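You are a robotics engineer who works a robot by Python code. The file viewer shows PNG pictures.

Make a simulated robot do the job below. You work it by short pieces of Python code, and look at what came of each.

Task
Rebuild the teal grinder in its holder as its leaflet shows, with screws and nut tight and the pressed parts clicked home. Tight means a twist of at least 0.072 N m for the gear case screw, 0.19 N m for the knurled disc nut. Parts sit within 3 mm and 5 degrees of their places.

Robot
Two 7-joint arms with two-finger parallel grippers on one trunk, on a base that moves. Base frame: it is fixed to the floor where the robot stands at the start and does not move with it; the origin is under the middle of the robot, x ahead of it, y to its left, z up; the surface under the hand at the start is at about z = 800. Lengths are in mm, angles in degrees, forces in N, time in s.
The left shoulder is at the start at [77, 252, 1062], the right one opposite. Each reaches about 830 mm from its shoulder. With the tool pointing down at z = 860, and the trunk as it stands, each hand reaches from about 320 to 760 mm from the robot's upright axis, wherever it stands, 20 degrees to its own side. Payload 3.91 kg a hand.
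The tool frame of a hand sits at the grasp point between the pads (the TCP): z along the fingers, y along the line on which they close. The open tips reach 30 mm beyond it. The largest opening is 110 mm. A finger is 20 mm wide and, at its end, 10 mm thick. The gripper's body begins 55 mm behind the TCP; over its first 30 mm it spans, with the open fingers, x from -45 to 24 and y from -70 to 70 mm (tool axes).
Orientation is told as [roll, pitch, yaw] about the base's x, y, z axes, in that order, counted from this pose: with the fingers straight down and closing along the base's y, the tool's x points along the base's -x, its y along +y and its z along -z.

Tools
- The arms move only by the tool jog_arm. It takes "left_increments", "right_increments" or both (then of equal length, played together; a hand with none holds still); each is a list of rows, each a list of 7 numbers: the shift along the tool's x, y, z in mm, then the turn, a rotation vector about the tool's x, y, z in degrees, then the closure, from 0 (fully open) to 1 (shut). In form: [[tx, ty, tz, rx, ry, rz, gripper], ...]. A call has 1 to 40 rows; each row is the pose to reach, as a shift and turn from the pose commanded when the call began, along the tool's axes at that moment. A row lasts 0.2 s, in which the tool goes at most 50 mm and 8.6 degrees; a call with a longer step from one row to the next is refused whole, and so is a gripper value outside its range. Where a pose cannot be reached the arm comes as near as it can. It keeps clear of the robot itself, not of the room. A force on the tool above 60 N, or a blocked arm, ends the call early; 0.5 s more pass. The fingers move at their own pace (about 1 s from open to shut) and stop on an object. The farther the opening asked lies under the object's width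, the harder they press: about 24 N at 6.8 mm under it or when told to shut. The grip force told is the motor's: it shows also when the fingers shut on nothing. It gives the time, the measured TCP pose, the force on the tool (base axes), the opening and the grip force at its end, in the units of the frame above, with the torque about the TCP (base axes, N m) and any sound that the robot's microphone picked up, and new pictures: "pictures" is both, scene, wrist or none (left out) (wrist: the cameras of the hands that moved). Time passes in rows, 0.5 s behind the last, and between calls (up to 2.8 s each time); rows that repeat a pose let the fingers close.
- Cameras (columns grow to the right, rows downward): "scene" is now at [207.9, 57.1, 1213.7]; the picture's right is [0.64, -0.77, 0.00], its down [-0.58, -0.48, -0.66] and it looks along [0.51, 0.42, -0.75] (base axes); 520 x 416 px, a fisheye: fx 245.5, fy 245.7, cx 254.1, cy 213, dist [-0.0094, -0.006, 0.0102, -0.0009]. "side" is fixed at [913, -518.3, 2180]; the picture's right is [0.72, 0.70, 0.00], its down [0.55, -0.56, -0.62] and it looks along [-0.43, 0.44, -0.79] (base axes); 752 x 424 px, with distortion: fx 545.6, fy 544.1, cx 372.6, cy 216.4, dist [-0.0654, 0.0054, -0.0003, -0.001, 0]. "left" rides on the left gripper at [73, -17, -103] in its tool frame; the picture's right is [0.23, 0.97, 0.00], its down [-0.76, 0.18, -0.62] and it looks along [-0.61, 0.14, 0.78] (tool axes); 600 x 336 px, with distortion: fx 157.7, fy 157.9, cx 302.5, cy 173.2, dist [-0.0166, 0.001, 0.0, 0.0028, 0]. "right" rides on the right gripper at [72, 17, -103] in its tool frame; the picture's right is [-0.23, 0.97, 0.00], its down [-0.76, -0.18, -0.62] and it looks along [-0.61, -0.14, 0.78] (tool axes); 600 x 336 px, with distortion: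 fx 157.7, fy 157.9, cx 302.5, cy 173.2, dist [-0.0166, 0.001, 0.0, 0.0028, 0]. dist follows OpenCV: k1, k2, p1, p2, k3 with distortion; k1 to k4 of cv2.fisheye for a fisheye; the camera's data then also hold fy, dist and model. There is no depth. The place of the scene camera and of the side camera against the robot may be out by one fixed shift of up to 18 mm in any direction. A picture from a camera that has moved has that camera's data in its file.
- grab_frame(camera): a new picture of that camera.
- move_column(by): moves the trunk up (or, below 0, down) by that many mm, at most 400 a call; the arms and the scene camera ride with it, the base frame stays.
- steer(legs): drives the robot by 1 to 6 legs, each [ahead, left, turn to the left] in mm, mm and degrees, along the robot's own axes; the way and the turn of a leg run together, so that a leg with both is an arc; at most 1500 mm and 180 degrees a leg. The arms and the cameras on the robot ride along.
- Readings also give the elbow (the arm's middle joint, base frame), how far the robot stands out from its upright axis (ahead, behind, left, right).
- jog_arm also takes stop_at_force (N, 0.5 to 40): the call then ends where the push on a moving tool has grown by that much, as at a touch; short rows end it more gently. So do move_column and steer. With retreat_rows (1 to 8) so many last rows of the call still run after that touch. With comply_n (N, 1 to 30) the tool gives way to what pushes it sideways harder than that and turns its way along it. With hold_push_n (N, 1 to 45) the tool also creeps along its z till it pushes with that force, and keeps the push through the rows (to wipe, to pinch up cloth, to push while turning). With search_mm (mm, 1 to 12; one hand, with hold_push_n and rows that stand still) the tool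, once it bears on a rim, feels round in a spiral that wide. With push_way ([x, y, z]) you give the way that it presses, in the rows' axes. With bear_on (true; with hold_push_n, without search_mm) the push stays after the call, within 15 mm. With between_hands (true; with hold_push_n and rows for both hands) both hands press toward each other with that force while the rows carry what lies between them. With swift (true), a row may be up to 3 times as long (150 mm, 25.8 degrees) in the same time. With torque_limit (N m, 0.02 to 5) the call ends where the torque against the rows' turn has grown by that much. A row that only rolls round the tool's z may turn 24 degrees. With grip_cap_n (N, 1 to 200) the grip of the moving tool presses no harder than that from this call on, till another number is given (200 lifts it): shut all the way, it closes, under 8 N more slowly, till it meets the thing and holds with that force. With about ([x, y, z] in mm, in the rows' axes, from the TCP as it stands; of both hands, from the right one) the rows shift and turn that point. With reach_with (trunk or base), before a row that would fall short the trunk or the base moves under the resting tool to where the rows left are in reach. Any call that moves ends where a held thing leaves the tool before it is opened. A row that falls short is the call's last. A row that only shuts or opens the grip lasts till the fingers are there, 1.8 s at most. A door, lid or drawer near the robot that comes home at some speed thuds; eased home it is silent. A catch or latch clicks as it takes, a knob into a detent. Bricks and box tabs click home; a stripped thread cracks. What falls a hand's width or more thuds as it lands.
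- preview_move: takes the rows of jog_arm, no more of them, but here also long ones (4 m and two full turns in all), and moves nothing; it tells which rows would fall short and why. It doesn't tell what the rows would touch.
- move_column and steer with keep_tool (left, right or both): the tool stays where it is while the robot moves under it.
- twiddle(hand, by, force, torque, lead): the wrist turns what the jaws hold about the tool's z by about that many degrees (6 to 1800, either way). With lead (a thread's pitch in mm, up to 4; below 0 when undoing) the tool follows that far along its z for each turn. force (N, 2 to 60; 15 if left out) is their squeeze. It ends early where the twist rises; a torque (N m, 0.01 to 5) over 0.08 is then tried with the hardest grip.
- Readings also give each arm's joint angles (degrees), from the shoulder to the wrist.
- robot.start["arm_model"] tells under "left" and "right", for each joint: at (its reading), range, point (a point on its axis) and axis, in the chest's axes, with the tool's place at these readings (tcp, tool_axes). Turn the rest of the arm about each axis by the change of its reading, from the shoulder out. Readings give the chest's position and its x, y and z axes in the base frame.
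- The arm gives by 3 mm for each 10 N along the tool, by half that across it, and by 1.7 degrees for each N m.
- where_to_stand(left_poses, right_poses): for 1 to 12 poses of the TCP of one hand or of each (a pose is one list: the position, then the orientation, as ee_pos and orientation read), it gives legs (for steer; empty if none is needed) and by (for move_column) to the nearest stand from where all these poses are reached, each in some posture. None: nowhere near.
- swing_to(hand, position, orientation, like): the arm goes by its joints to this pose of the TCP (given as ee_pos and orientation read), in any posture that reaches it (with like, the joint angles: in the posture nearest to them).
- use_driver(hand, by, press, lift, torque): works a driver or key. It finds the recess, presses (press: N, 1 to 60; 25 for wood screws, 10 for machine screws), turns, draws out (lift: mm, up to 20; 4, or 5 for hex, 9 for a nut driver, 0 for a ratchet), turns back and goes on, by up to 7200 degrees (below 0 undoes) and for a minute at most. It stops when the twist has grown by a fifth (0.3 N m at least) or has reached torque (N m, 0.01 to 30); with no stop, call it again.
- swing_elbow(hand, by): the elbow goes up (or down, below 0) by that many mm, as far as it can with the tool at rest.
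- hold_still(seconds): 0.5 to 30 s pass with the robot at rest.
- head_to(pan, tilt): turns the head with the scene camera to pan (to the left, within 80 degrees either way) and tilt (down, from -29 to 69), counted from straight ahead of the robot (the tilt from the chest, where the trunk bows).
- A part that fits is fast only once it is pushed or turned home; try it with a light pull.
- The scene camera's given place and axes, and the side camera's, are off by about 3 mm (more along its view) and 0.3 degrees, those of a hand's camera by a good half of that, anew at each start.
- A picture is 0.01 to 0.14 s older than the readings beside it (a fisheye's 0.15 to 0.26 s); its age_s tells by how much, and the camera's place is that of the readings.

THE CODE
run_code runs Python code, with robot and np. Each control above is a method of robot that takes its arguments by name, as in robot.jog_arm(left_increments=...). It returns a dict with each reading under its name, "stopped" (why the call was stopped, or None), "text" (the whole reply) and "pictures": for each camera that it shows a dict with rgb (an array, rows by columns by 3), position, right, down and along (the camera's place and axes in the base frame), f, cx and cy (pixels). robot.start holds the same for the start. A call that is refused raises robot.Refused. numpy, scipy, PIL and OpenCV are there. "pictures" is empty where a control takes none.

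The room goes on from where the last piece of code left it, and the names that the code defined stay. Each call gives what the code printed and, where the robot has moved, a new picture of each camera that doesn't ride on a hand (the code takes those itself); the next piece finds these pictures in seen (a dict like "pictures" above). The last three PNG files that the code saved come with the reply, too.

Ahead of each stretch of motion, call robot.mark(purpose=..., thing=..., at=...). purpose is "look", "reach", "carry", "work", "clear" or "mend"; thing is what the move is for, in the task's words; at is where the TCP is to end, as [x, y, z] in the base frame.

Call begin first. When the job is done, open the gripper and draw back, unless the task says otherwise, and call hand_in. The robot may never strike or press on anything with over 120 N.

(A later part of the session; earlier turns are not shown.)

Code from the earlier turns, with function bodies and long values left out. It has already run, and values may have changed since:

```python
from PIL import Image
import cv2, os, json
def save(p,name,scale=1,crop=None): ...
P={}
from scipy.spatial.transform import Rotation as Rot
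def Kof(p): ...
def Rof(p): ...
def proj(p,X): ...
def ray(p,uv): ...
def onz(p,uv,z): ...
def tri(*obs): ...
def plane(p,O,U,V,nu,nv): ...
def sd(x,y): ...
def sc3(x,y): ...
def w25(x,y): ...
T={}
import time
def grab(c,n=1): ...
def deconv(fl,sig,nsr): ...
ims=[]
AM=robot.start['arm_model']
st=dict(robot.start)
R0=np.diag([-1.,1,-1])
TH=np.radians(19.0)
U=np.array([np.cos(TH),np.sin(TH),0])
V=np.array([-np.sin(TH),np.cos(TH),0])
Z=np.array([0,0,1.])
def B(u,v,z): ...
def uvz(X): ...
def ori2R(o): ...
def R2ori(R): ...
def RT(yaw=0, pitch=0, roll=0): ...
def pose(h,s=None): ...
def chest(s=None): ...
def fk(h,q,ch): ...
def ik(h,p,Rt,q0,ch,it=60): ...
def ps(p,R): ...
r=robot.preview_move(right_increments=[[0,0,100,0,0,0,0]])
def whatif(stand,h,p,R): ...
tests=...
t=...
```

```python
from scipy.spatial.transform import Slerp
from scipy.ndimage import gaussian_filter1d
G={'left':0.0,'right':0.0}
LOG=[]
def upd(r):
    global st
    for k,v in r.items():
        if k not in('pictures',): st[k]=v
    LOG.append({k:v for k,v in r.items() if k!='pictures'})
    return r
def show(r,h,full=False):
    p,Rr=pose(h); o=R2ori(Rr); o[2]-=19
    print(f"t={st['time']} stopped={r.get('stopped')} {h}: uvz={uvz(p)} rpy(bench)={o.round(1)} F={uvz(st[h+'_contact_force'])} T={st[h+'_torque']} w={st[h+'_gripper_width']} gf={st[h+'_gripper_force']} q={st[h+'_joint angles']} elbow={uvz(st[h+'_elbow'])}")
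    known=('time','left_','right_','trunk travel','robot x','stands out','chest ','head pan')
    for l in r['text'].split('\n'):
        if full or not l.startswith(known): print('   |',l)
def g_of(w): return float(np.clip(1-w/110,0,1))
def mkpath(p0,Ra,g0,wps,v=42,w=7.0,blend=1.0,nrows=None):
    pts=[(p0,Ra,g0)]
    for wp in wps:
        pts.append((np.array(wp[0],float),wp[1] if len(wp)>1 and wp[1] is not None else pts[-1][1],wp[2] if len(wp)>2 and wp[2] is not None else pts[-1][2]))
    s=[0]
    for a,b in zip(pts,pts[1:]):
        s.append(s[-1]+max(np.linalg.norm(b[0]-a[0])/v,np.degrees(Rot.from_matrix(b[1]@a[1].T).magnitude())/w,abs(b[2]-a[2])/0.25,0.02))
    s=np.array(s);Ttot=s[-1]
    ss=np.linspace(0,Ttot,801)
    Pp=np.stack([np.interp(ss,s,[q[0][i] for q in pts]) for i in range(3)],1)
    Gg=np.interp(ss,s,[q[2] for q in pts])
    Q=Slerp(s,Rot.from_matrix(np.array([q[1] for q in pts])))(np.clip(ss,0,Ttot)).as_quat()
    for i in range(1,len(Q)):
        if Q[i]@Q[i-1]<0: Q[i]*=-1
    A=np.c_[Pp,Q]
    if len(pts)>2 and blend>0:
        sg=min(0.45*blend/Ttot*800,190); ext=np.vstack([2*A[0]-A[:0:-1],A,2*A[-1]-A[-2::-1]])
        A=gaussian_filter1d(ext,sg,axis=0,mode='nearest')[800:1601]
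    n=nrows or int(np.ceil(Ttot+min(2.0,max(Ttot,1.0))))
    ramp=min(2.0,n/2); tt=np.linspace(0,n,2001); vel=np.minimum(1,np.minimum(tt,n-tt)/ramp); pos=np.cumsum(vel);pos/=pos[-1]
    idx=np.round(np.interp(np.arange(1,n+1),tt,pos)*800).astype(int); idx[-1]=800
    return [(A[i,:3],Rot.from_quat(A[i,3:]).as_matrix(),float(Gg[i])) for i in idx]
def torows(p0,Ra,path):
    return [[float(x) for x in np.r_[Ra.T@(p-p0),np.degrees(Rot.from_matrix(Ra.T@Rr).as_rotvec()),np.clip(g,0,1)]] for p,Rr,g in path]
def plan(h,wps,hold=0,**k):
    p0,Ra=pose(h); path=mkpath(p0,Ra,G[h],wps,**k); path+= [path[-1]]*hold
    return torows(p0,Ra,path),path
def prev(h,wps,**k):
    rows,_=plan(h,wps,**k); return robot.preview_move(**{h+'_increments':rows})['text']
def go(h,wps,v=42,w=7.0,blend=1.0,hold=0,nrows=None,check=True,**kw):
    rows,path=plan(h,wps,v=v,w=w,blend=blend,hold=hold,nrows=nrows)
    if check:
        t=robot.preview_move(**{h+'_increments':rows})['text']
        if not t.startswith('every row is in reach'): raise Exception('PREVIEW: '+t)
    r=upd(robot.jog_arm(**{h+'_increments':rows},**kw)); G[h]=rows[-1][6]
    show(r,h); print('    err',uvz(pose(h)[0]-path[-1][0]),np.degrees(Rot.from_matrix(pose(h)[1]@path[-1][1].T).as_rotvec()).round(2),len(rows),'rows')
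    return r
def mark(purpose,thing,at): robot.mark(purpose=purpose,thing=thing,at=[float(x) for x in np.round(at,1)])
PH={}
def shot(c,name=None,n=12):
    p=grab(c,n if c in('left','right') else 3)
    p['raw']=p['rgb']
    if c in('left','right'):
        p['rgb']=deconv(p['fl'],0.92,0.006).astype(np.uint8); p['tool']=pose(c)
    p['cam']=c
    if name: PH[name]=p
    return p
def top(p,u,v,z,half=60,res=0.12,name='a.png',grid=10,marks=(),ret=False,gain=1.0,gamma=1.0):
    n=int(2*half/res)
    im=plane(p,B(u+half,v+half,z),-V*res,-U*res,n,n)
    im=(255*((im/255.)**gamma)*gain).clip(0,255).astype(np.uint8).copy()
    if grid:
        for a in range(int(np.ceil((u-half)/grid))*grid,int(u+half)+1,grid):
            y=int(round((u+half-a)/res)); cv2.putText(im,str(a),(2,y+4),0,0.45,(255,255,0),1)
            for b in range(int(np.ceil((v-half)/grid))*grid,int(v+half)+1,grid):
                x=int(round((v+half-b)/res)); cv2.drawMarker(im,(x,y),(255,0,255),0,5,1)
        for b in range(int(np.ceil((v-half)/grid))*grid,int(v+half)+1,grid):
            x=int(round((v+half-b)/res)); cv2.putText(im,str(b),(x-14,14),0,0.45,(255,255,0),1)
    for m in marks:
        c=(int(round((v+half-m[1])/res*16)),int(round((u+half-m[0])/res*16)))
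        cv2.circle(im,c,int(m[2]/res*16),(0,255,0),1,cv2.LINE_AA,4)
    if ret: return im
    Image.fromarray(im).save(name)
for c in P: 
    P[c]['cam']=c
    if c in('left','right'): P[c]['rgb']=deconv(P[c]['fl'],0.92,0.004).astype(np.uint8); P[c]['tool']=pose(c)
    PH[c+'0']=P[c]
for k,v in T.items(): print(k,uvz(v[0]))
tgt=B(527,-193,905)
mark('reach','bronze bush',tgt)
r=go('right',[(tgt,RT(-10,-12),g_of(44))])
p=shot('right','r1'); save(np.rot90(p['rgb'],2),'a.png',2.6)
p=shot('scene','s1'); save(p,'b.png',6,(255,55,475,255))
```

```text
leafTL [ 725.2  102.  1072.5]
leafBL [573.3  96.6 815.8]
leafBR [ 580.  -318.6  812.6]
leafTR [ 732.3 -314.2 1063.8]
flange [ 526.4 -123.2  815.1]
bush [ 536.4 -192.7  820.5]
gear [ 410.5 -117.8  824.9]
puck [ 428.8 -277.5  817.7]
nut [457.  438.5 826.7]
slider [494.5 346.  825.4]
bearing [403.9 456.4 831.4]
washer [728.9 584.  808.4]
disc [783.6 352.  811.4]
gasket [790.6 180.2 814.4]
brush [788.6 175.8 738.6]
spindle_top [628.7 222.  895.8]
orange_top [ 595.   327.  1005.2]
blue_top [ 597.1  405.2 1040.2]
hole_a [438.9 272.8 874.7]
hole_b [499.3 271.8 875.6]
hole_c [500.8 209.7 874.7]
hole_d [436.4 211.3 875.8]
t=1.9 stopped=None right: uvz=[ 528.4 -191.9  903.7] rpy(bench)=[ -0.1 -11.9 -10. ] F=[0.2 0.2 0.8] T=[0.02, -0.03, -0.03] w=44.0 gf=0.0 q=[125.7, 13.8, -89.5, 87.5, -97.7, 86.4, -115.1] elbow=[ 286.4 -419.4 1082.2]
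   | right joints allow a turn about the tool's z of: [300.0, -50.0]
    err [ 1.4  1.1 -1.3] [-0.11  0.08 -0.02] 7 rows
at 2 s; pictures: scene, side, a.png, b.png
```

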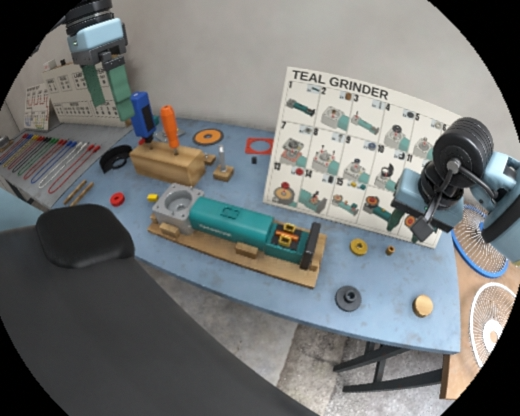

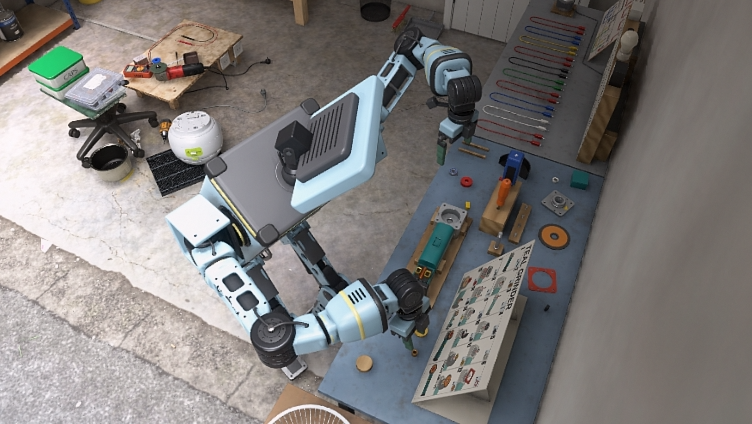

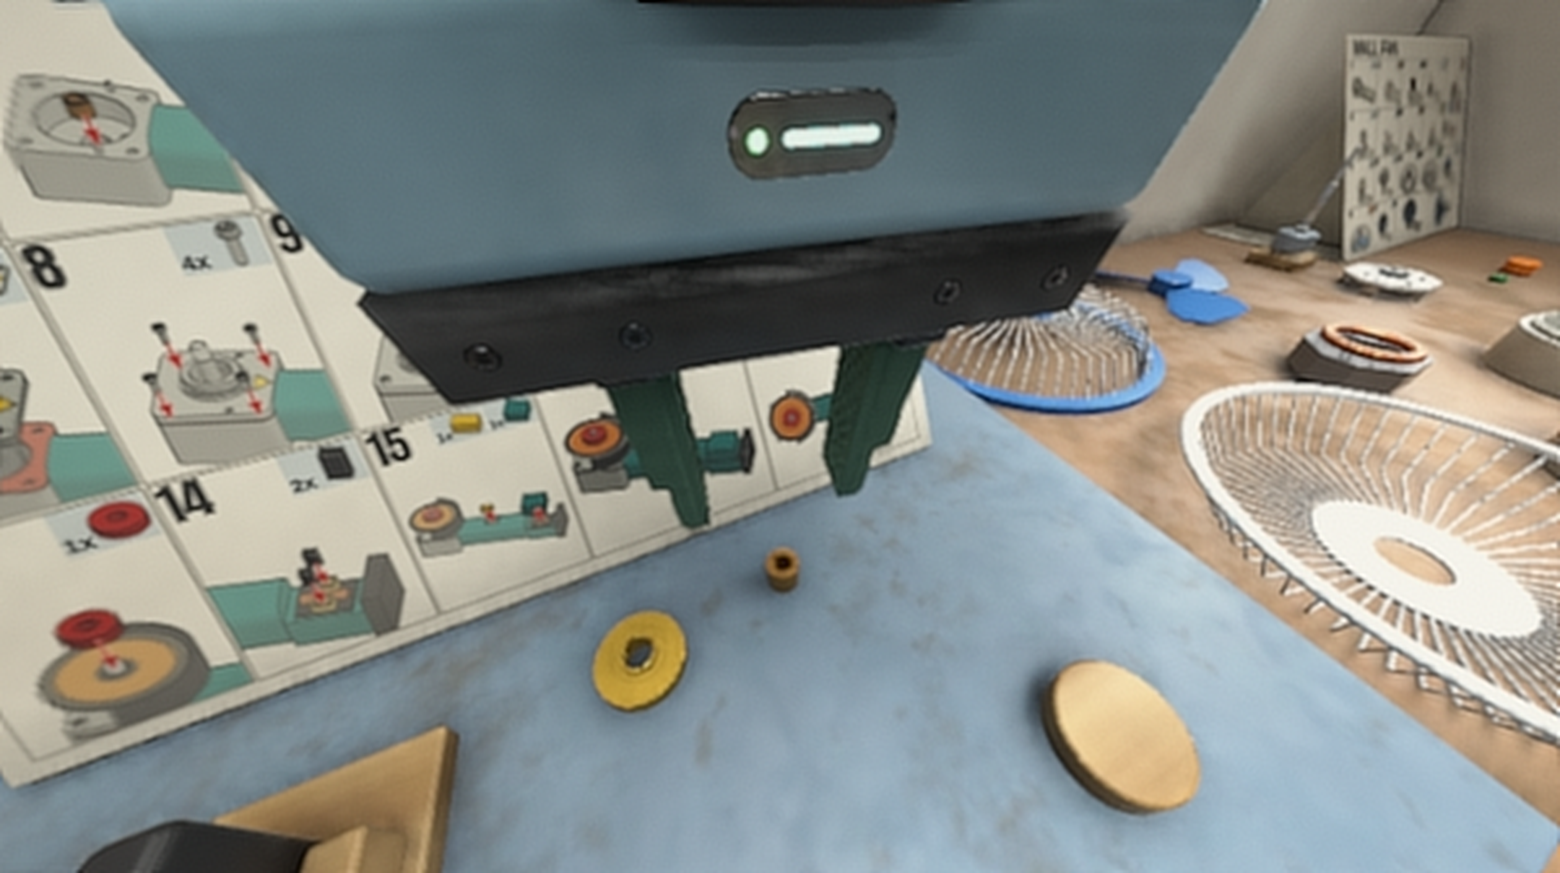

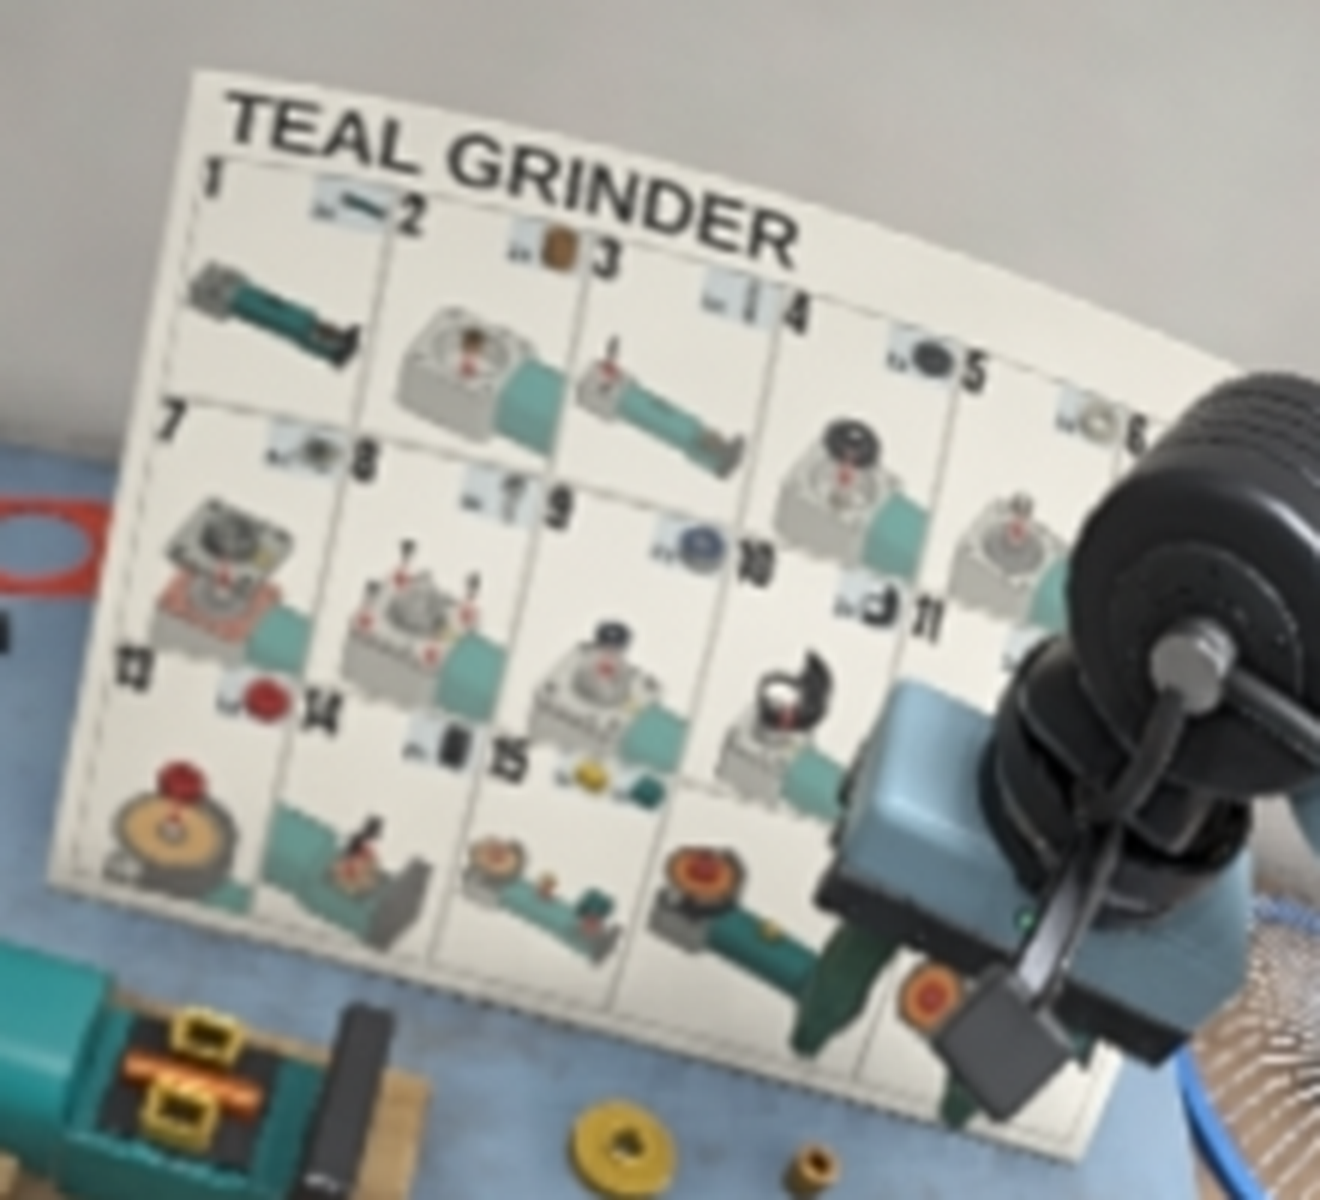

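```python
def leaf(p,x0=0,x1=420,y0=0,y1=300,res=0.27):
    TL=B(725.2,100,1069);BL=B(573.3,96.6,813);BR=B(580,-318.6,812.6)
    ex=(BR-BL)/np.linalg.norm(BR-BL);ey=(BL-TL);ey-=ex*(ey@ex);ey/=np.linalg.norm(ey)
    return plane(p,TL+ex*x0+ey*y0,ex*res,ey*res,int((x1-x0)/res),int((y1-y0)/res))
p=shot('right','r1',30)
Image.fromarray(leaf(p,40,240,30,305,0.18)).save('a.png')
def crop(p,x0,y0,x1,y1,sc=10,name='b.png',ret=False,gamma=1.0):
    im=Image.fromarray((255*(p['rgb']/255.)**gamma).astype(np.uint8)).crop((x0,y0,x1,y1)).resize(((x1-x0)*sc,(y1-y0)*sc),Image.BICUBIC)
    im=np.array(im)
    stp=5 if sc>=12 else 10
    for x in range((x0+stp-1)//stp*stp,x1,stp):
        cv2.putText(im,str(x),(int((x-x0+.5)*sc)-14,12),0,0.45,(255,255,0),1)
        for y in range((y0+stp-1)//stp*stp,y1,stp):
            cv2.drawMarker(im,(int((x-x0+.5)*sc),int((y-y0+.5)*sc)),(255,0,255),0,5,1)
    for y in range((y0+stp-1)//stp*stp,y1,stp): cv2.putText(im,str(y),(0,int((y-y0+.5)*sc)+4),0,0.45,(255,255,0),1)
    if ret: return im
    Image.fromarray(im).save(name)
crop(p,260,55,385,165,12,'b.png')
crop(PH['right0'],260,40,345,145,12,'c.png')
```

```text
at 2 s; pictures: a.png, b.png, c.png
```

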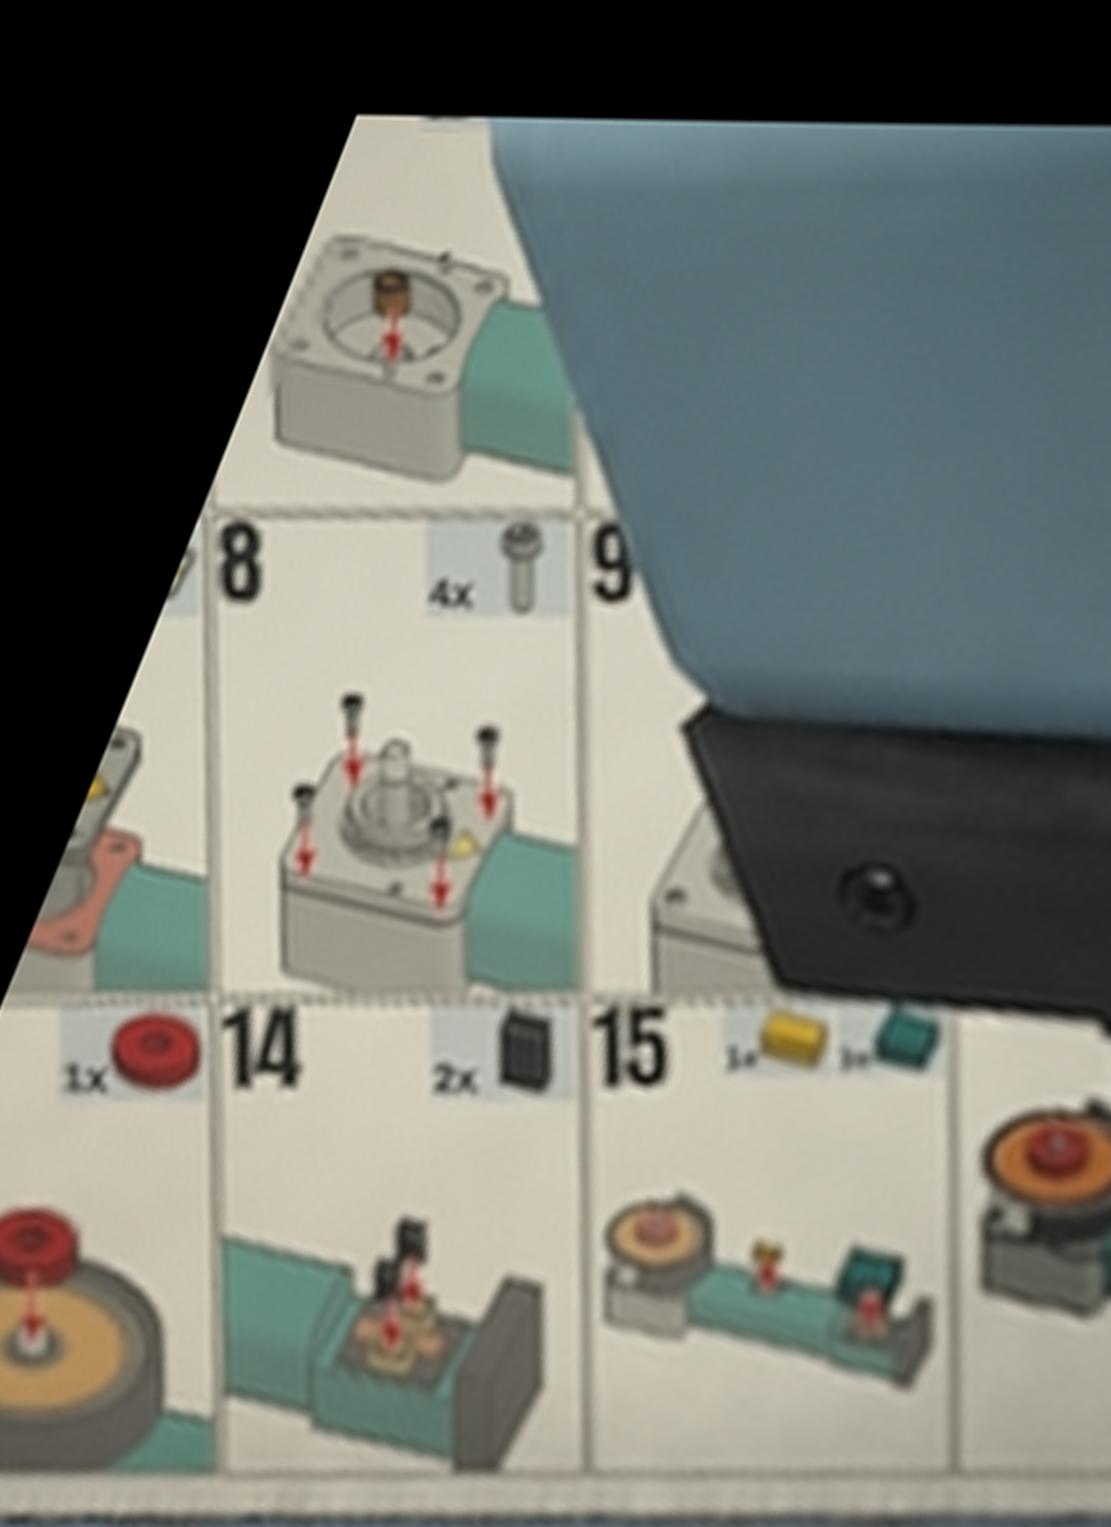

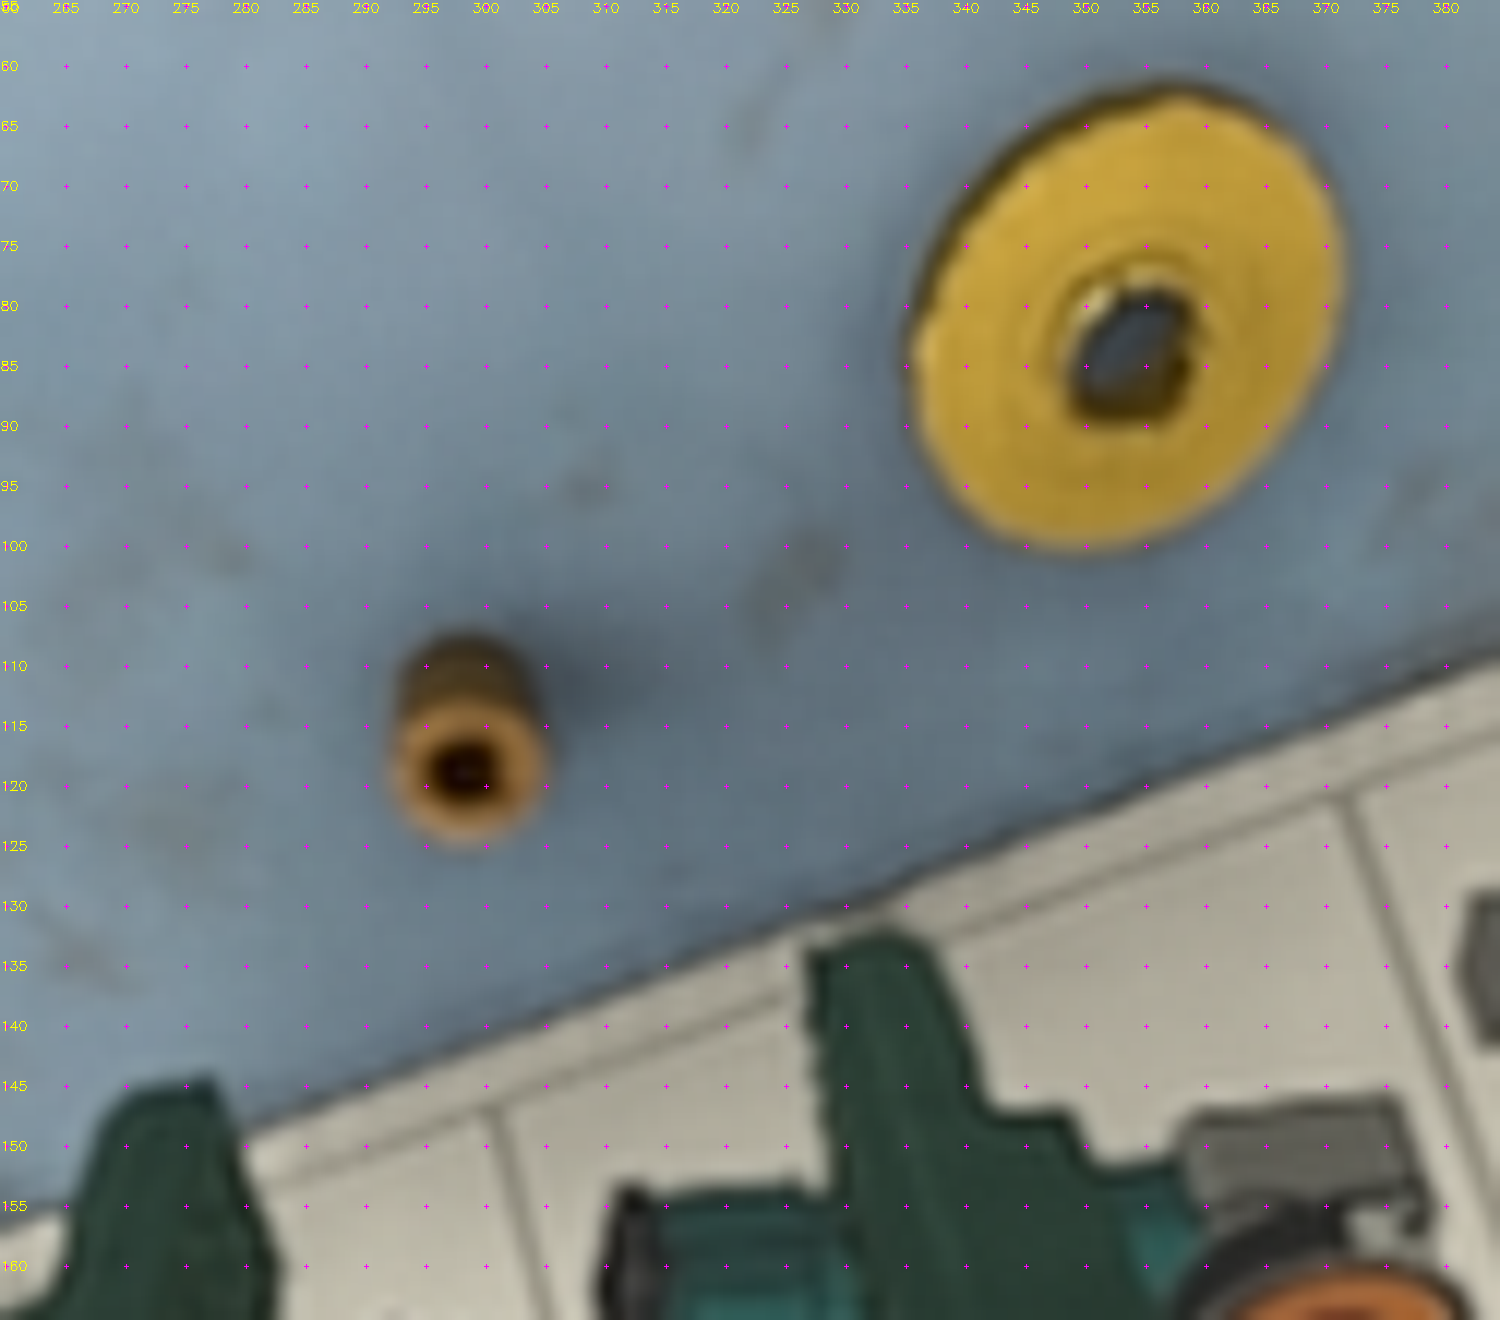

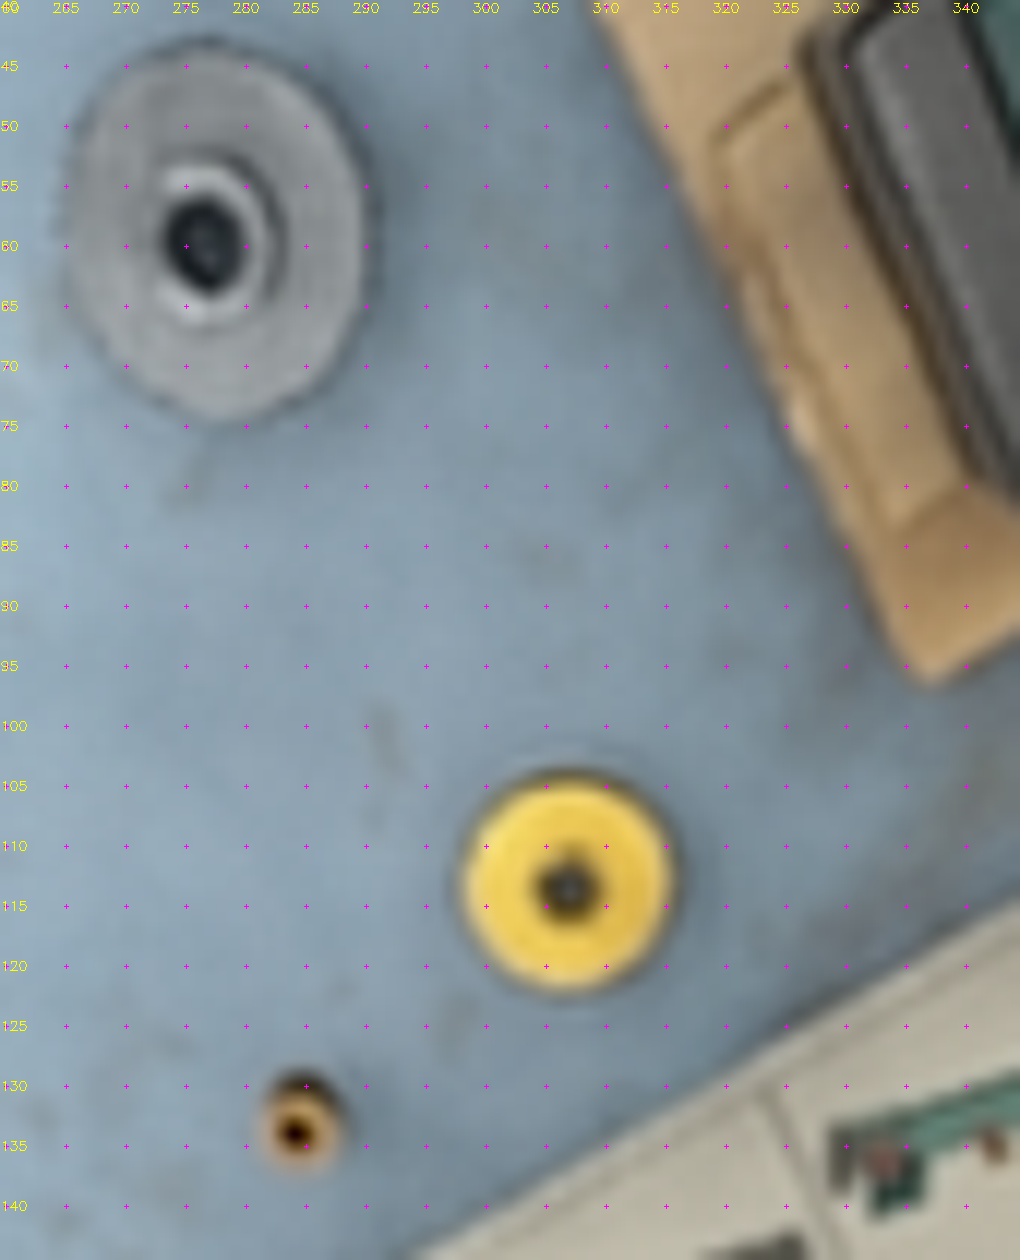

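```python
r0,r1=PH['right0'],PH['r1']
def T3(*obs):
    X,res=tri(*obs); print(uvz(X),[list(map(float,r)) for r in res]); return X
bush=T3((r1,(298.2,118.7)),(r0,(284.2,133.9)))
T3((r1,(353.8,84.2)),(r0,(306.9,113.6)))
T3((r1,(327,102)),(r0,(296.5,125.5)))
def sweep(pa,pb,u,v,half,zs,res=1.0):
    out=[]
    for z in zs:
        ims=[]
        for p in (pa,pb):
            q=dict(p);q['rgb']=p['fl'].astype(np.float32)
            g=plane(q,B(u+half,v+half,z),-V*res,-U*res,int(2*half/res),int(2*half/res)); g=g[...,2]
            g=cv2.GaussianBlur(g,(0,0),2.0/res)-cv2.GaussianBlur(g,(0,0),8/res); ims.append(g)
        m=int(5/res); cc=cv2.matchTemplate(ims[0],ims[1][m:-m,m:-m],cv2.TM_CCOEFF_NORMED); i=np.unravel_index(cc.argmax(),cc.shape)
        out.append((z,round(float(cc[m,m]),3),round(float(cc.max()),3),(i[0]-m)*res,(i[1]-m)*res))
    return out
for o in sweep(r0,r1,470,-190,35,range(796,820,2),0.5): print(o)
print(uvz(onz(r1,(298.2,107.0),806)),uvz(onz(r1,(298.2,107.0),810)))
Image.fromarray(np.hstack([top(q,536,-193,bush[2],25,0.08,ret=True,marks=[(*uvz(bush)[:2],7.5)]) for q in (r0,r1)])).save('a.png')
```

```text
[ 539.2 -198.3  811.1] [[0.1, -0.1], [-0.1, 0.1]]
[ 528.1 -126.3  807.3] [[0.0, -0.2], [-0.0, 0.1]]
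[ 537.  -160.3  807.7] [[-0.6, 1.7], [0.1, -0.8]]
(796, 0.077, 0.181, np.float64(5.0), np.float64(-5.0))
(798, 0.074, 0.172, np.float64(5.0), np.float64(-5.0))
(800, 0.07, 0.165, np.float64(5.0), np.float64(-5.0))
(802, 0.065, 0.159, np.float64(5.0), np.float64(-5.0))
(804, 0.059, 0.155, np.float64(5.0), np.float64(-4.5))
(806, 0.053, 0.151, np.float64(5.0), np.float64(-4.5))
(808, 0.046, 0.149, np.float64(5.0), np.float64(-4.5))
(810, 0.039, 0.146, np.float64(5.0), np.float64(-4.5))
(812, 0.032, 0.145, np.float64(5.0), np.float64(-4.5))
(814, 0.025, 0.143, np.float64(5.0), np.float64(-4.5))
(816, 0.02, 0.142, np.float64(5.0), np.float64(-4.5))
(818, 0.015, 0.142, np.float64(5.0), np.float64(-4.5))
[ 527.8 -193.1  806. ] [ 525.8 -192.3  810. ]
at 2 s; pictures: a.png
```

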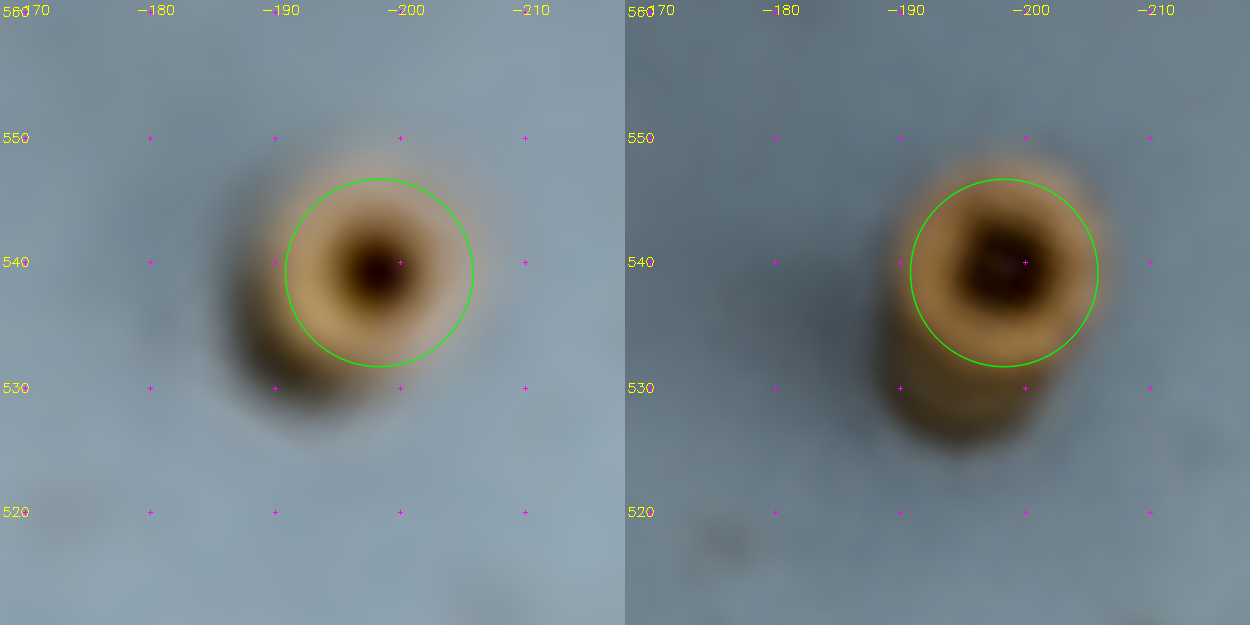

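```python
l0=PH['left0']; PH['d1']=shot('side'); s1=PH['s1']; d1=PH['d1']
crop(l0,60,80,190,160,12,'a.png')
crop(s1,325,230,445,325,12,'b.png')
crop(PH['side0'],345,295,435,375,14,'c.png')
```

```text
at 2 s; pictures: a.png, b.png, c.png
```

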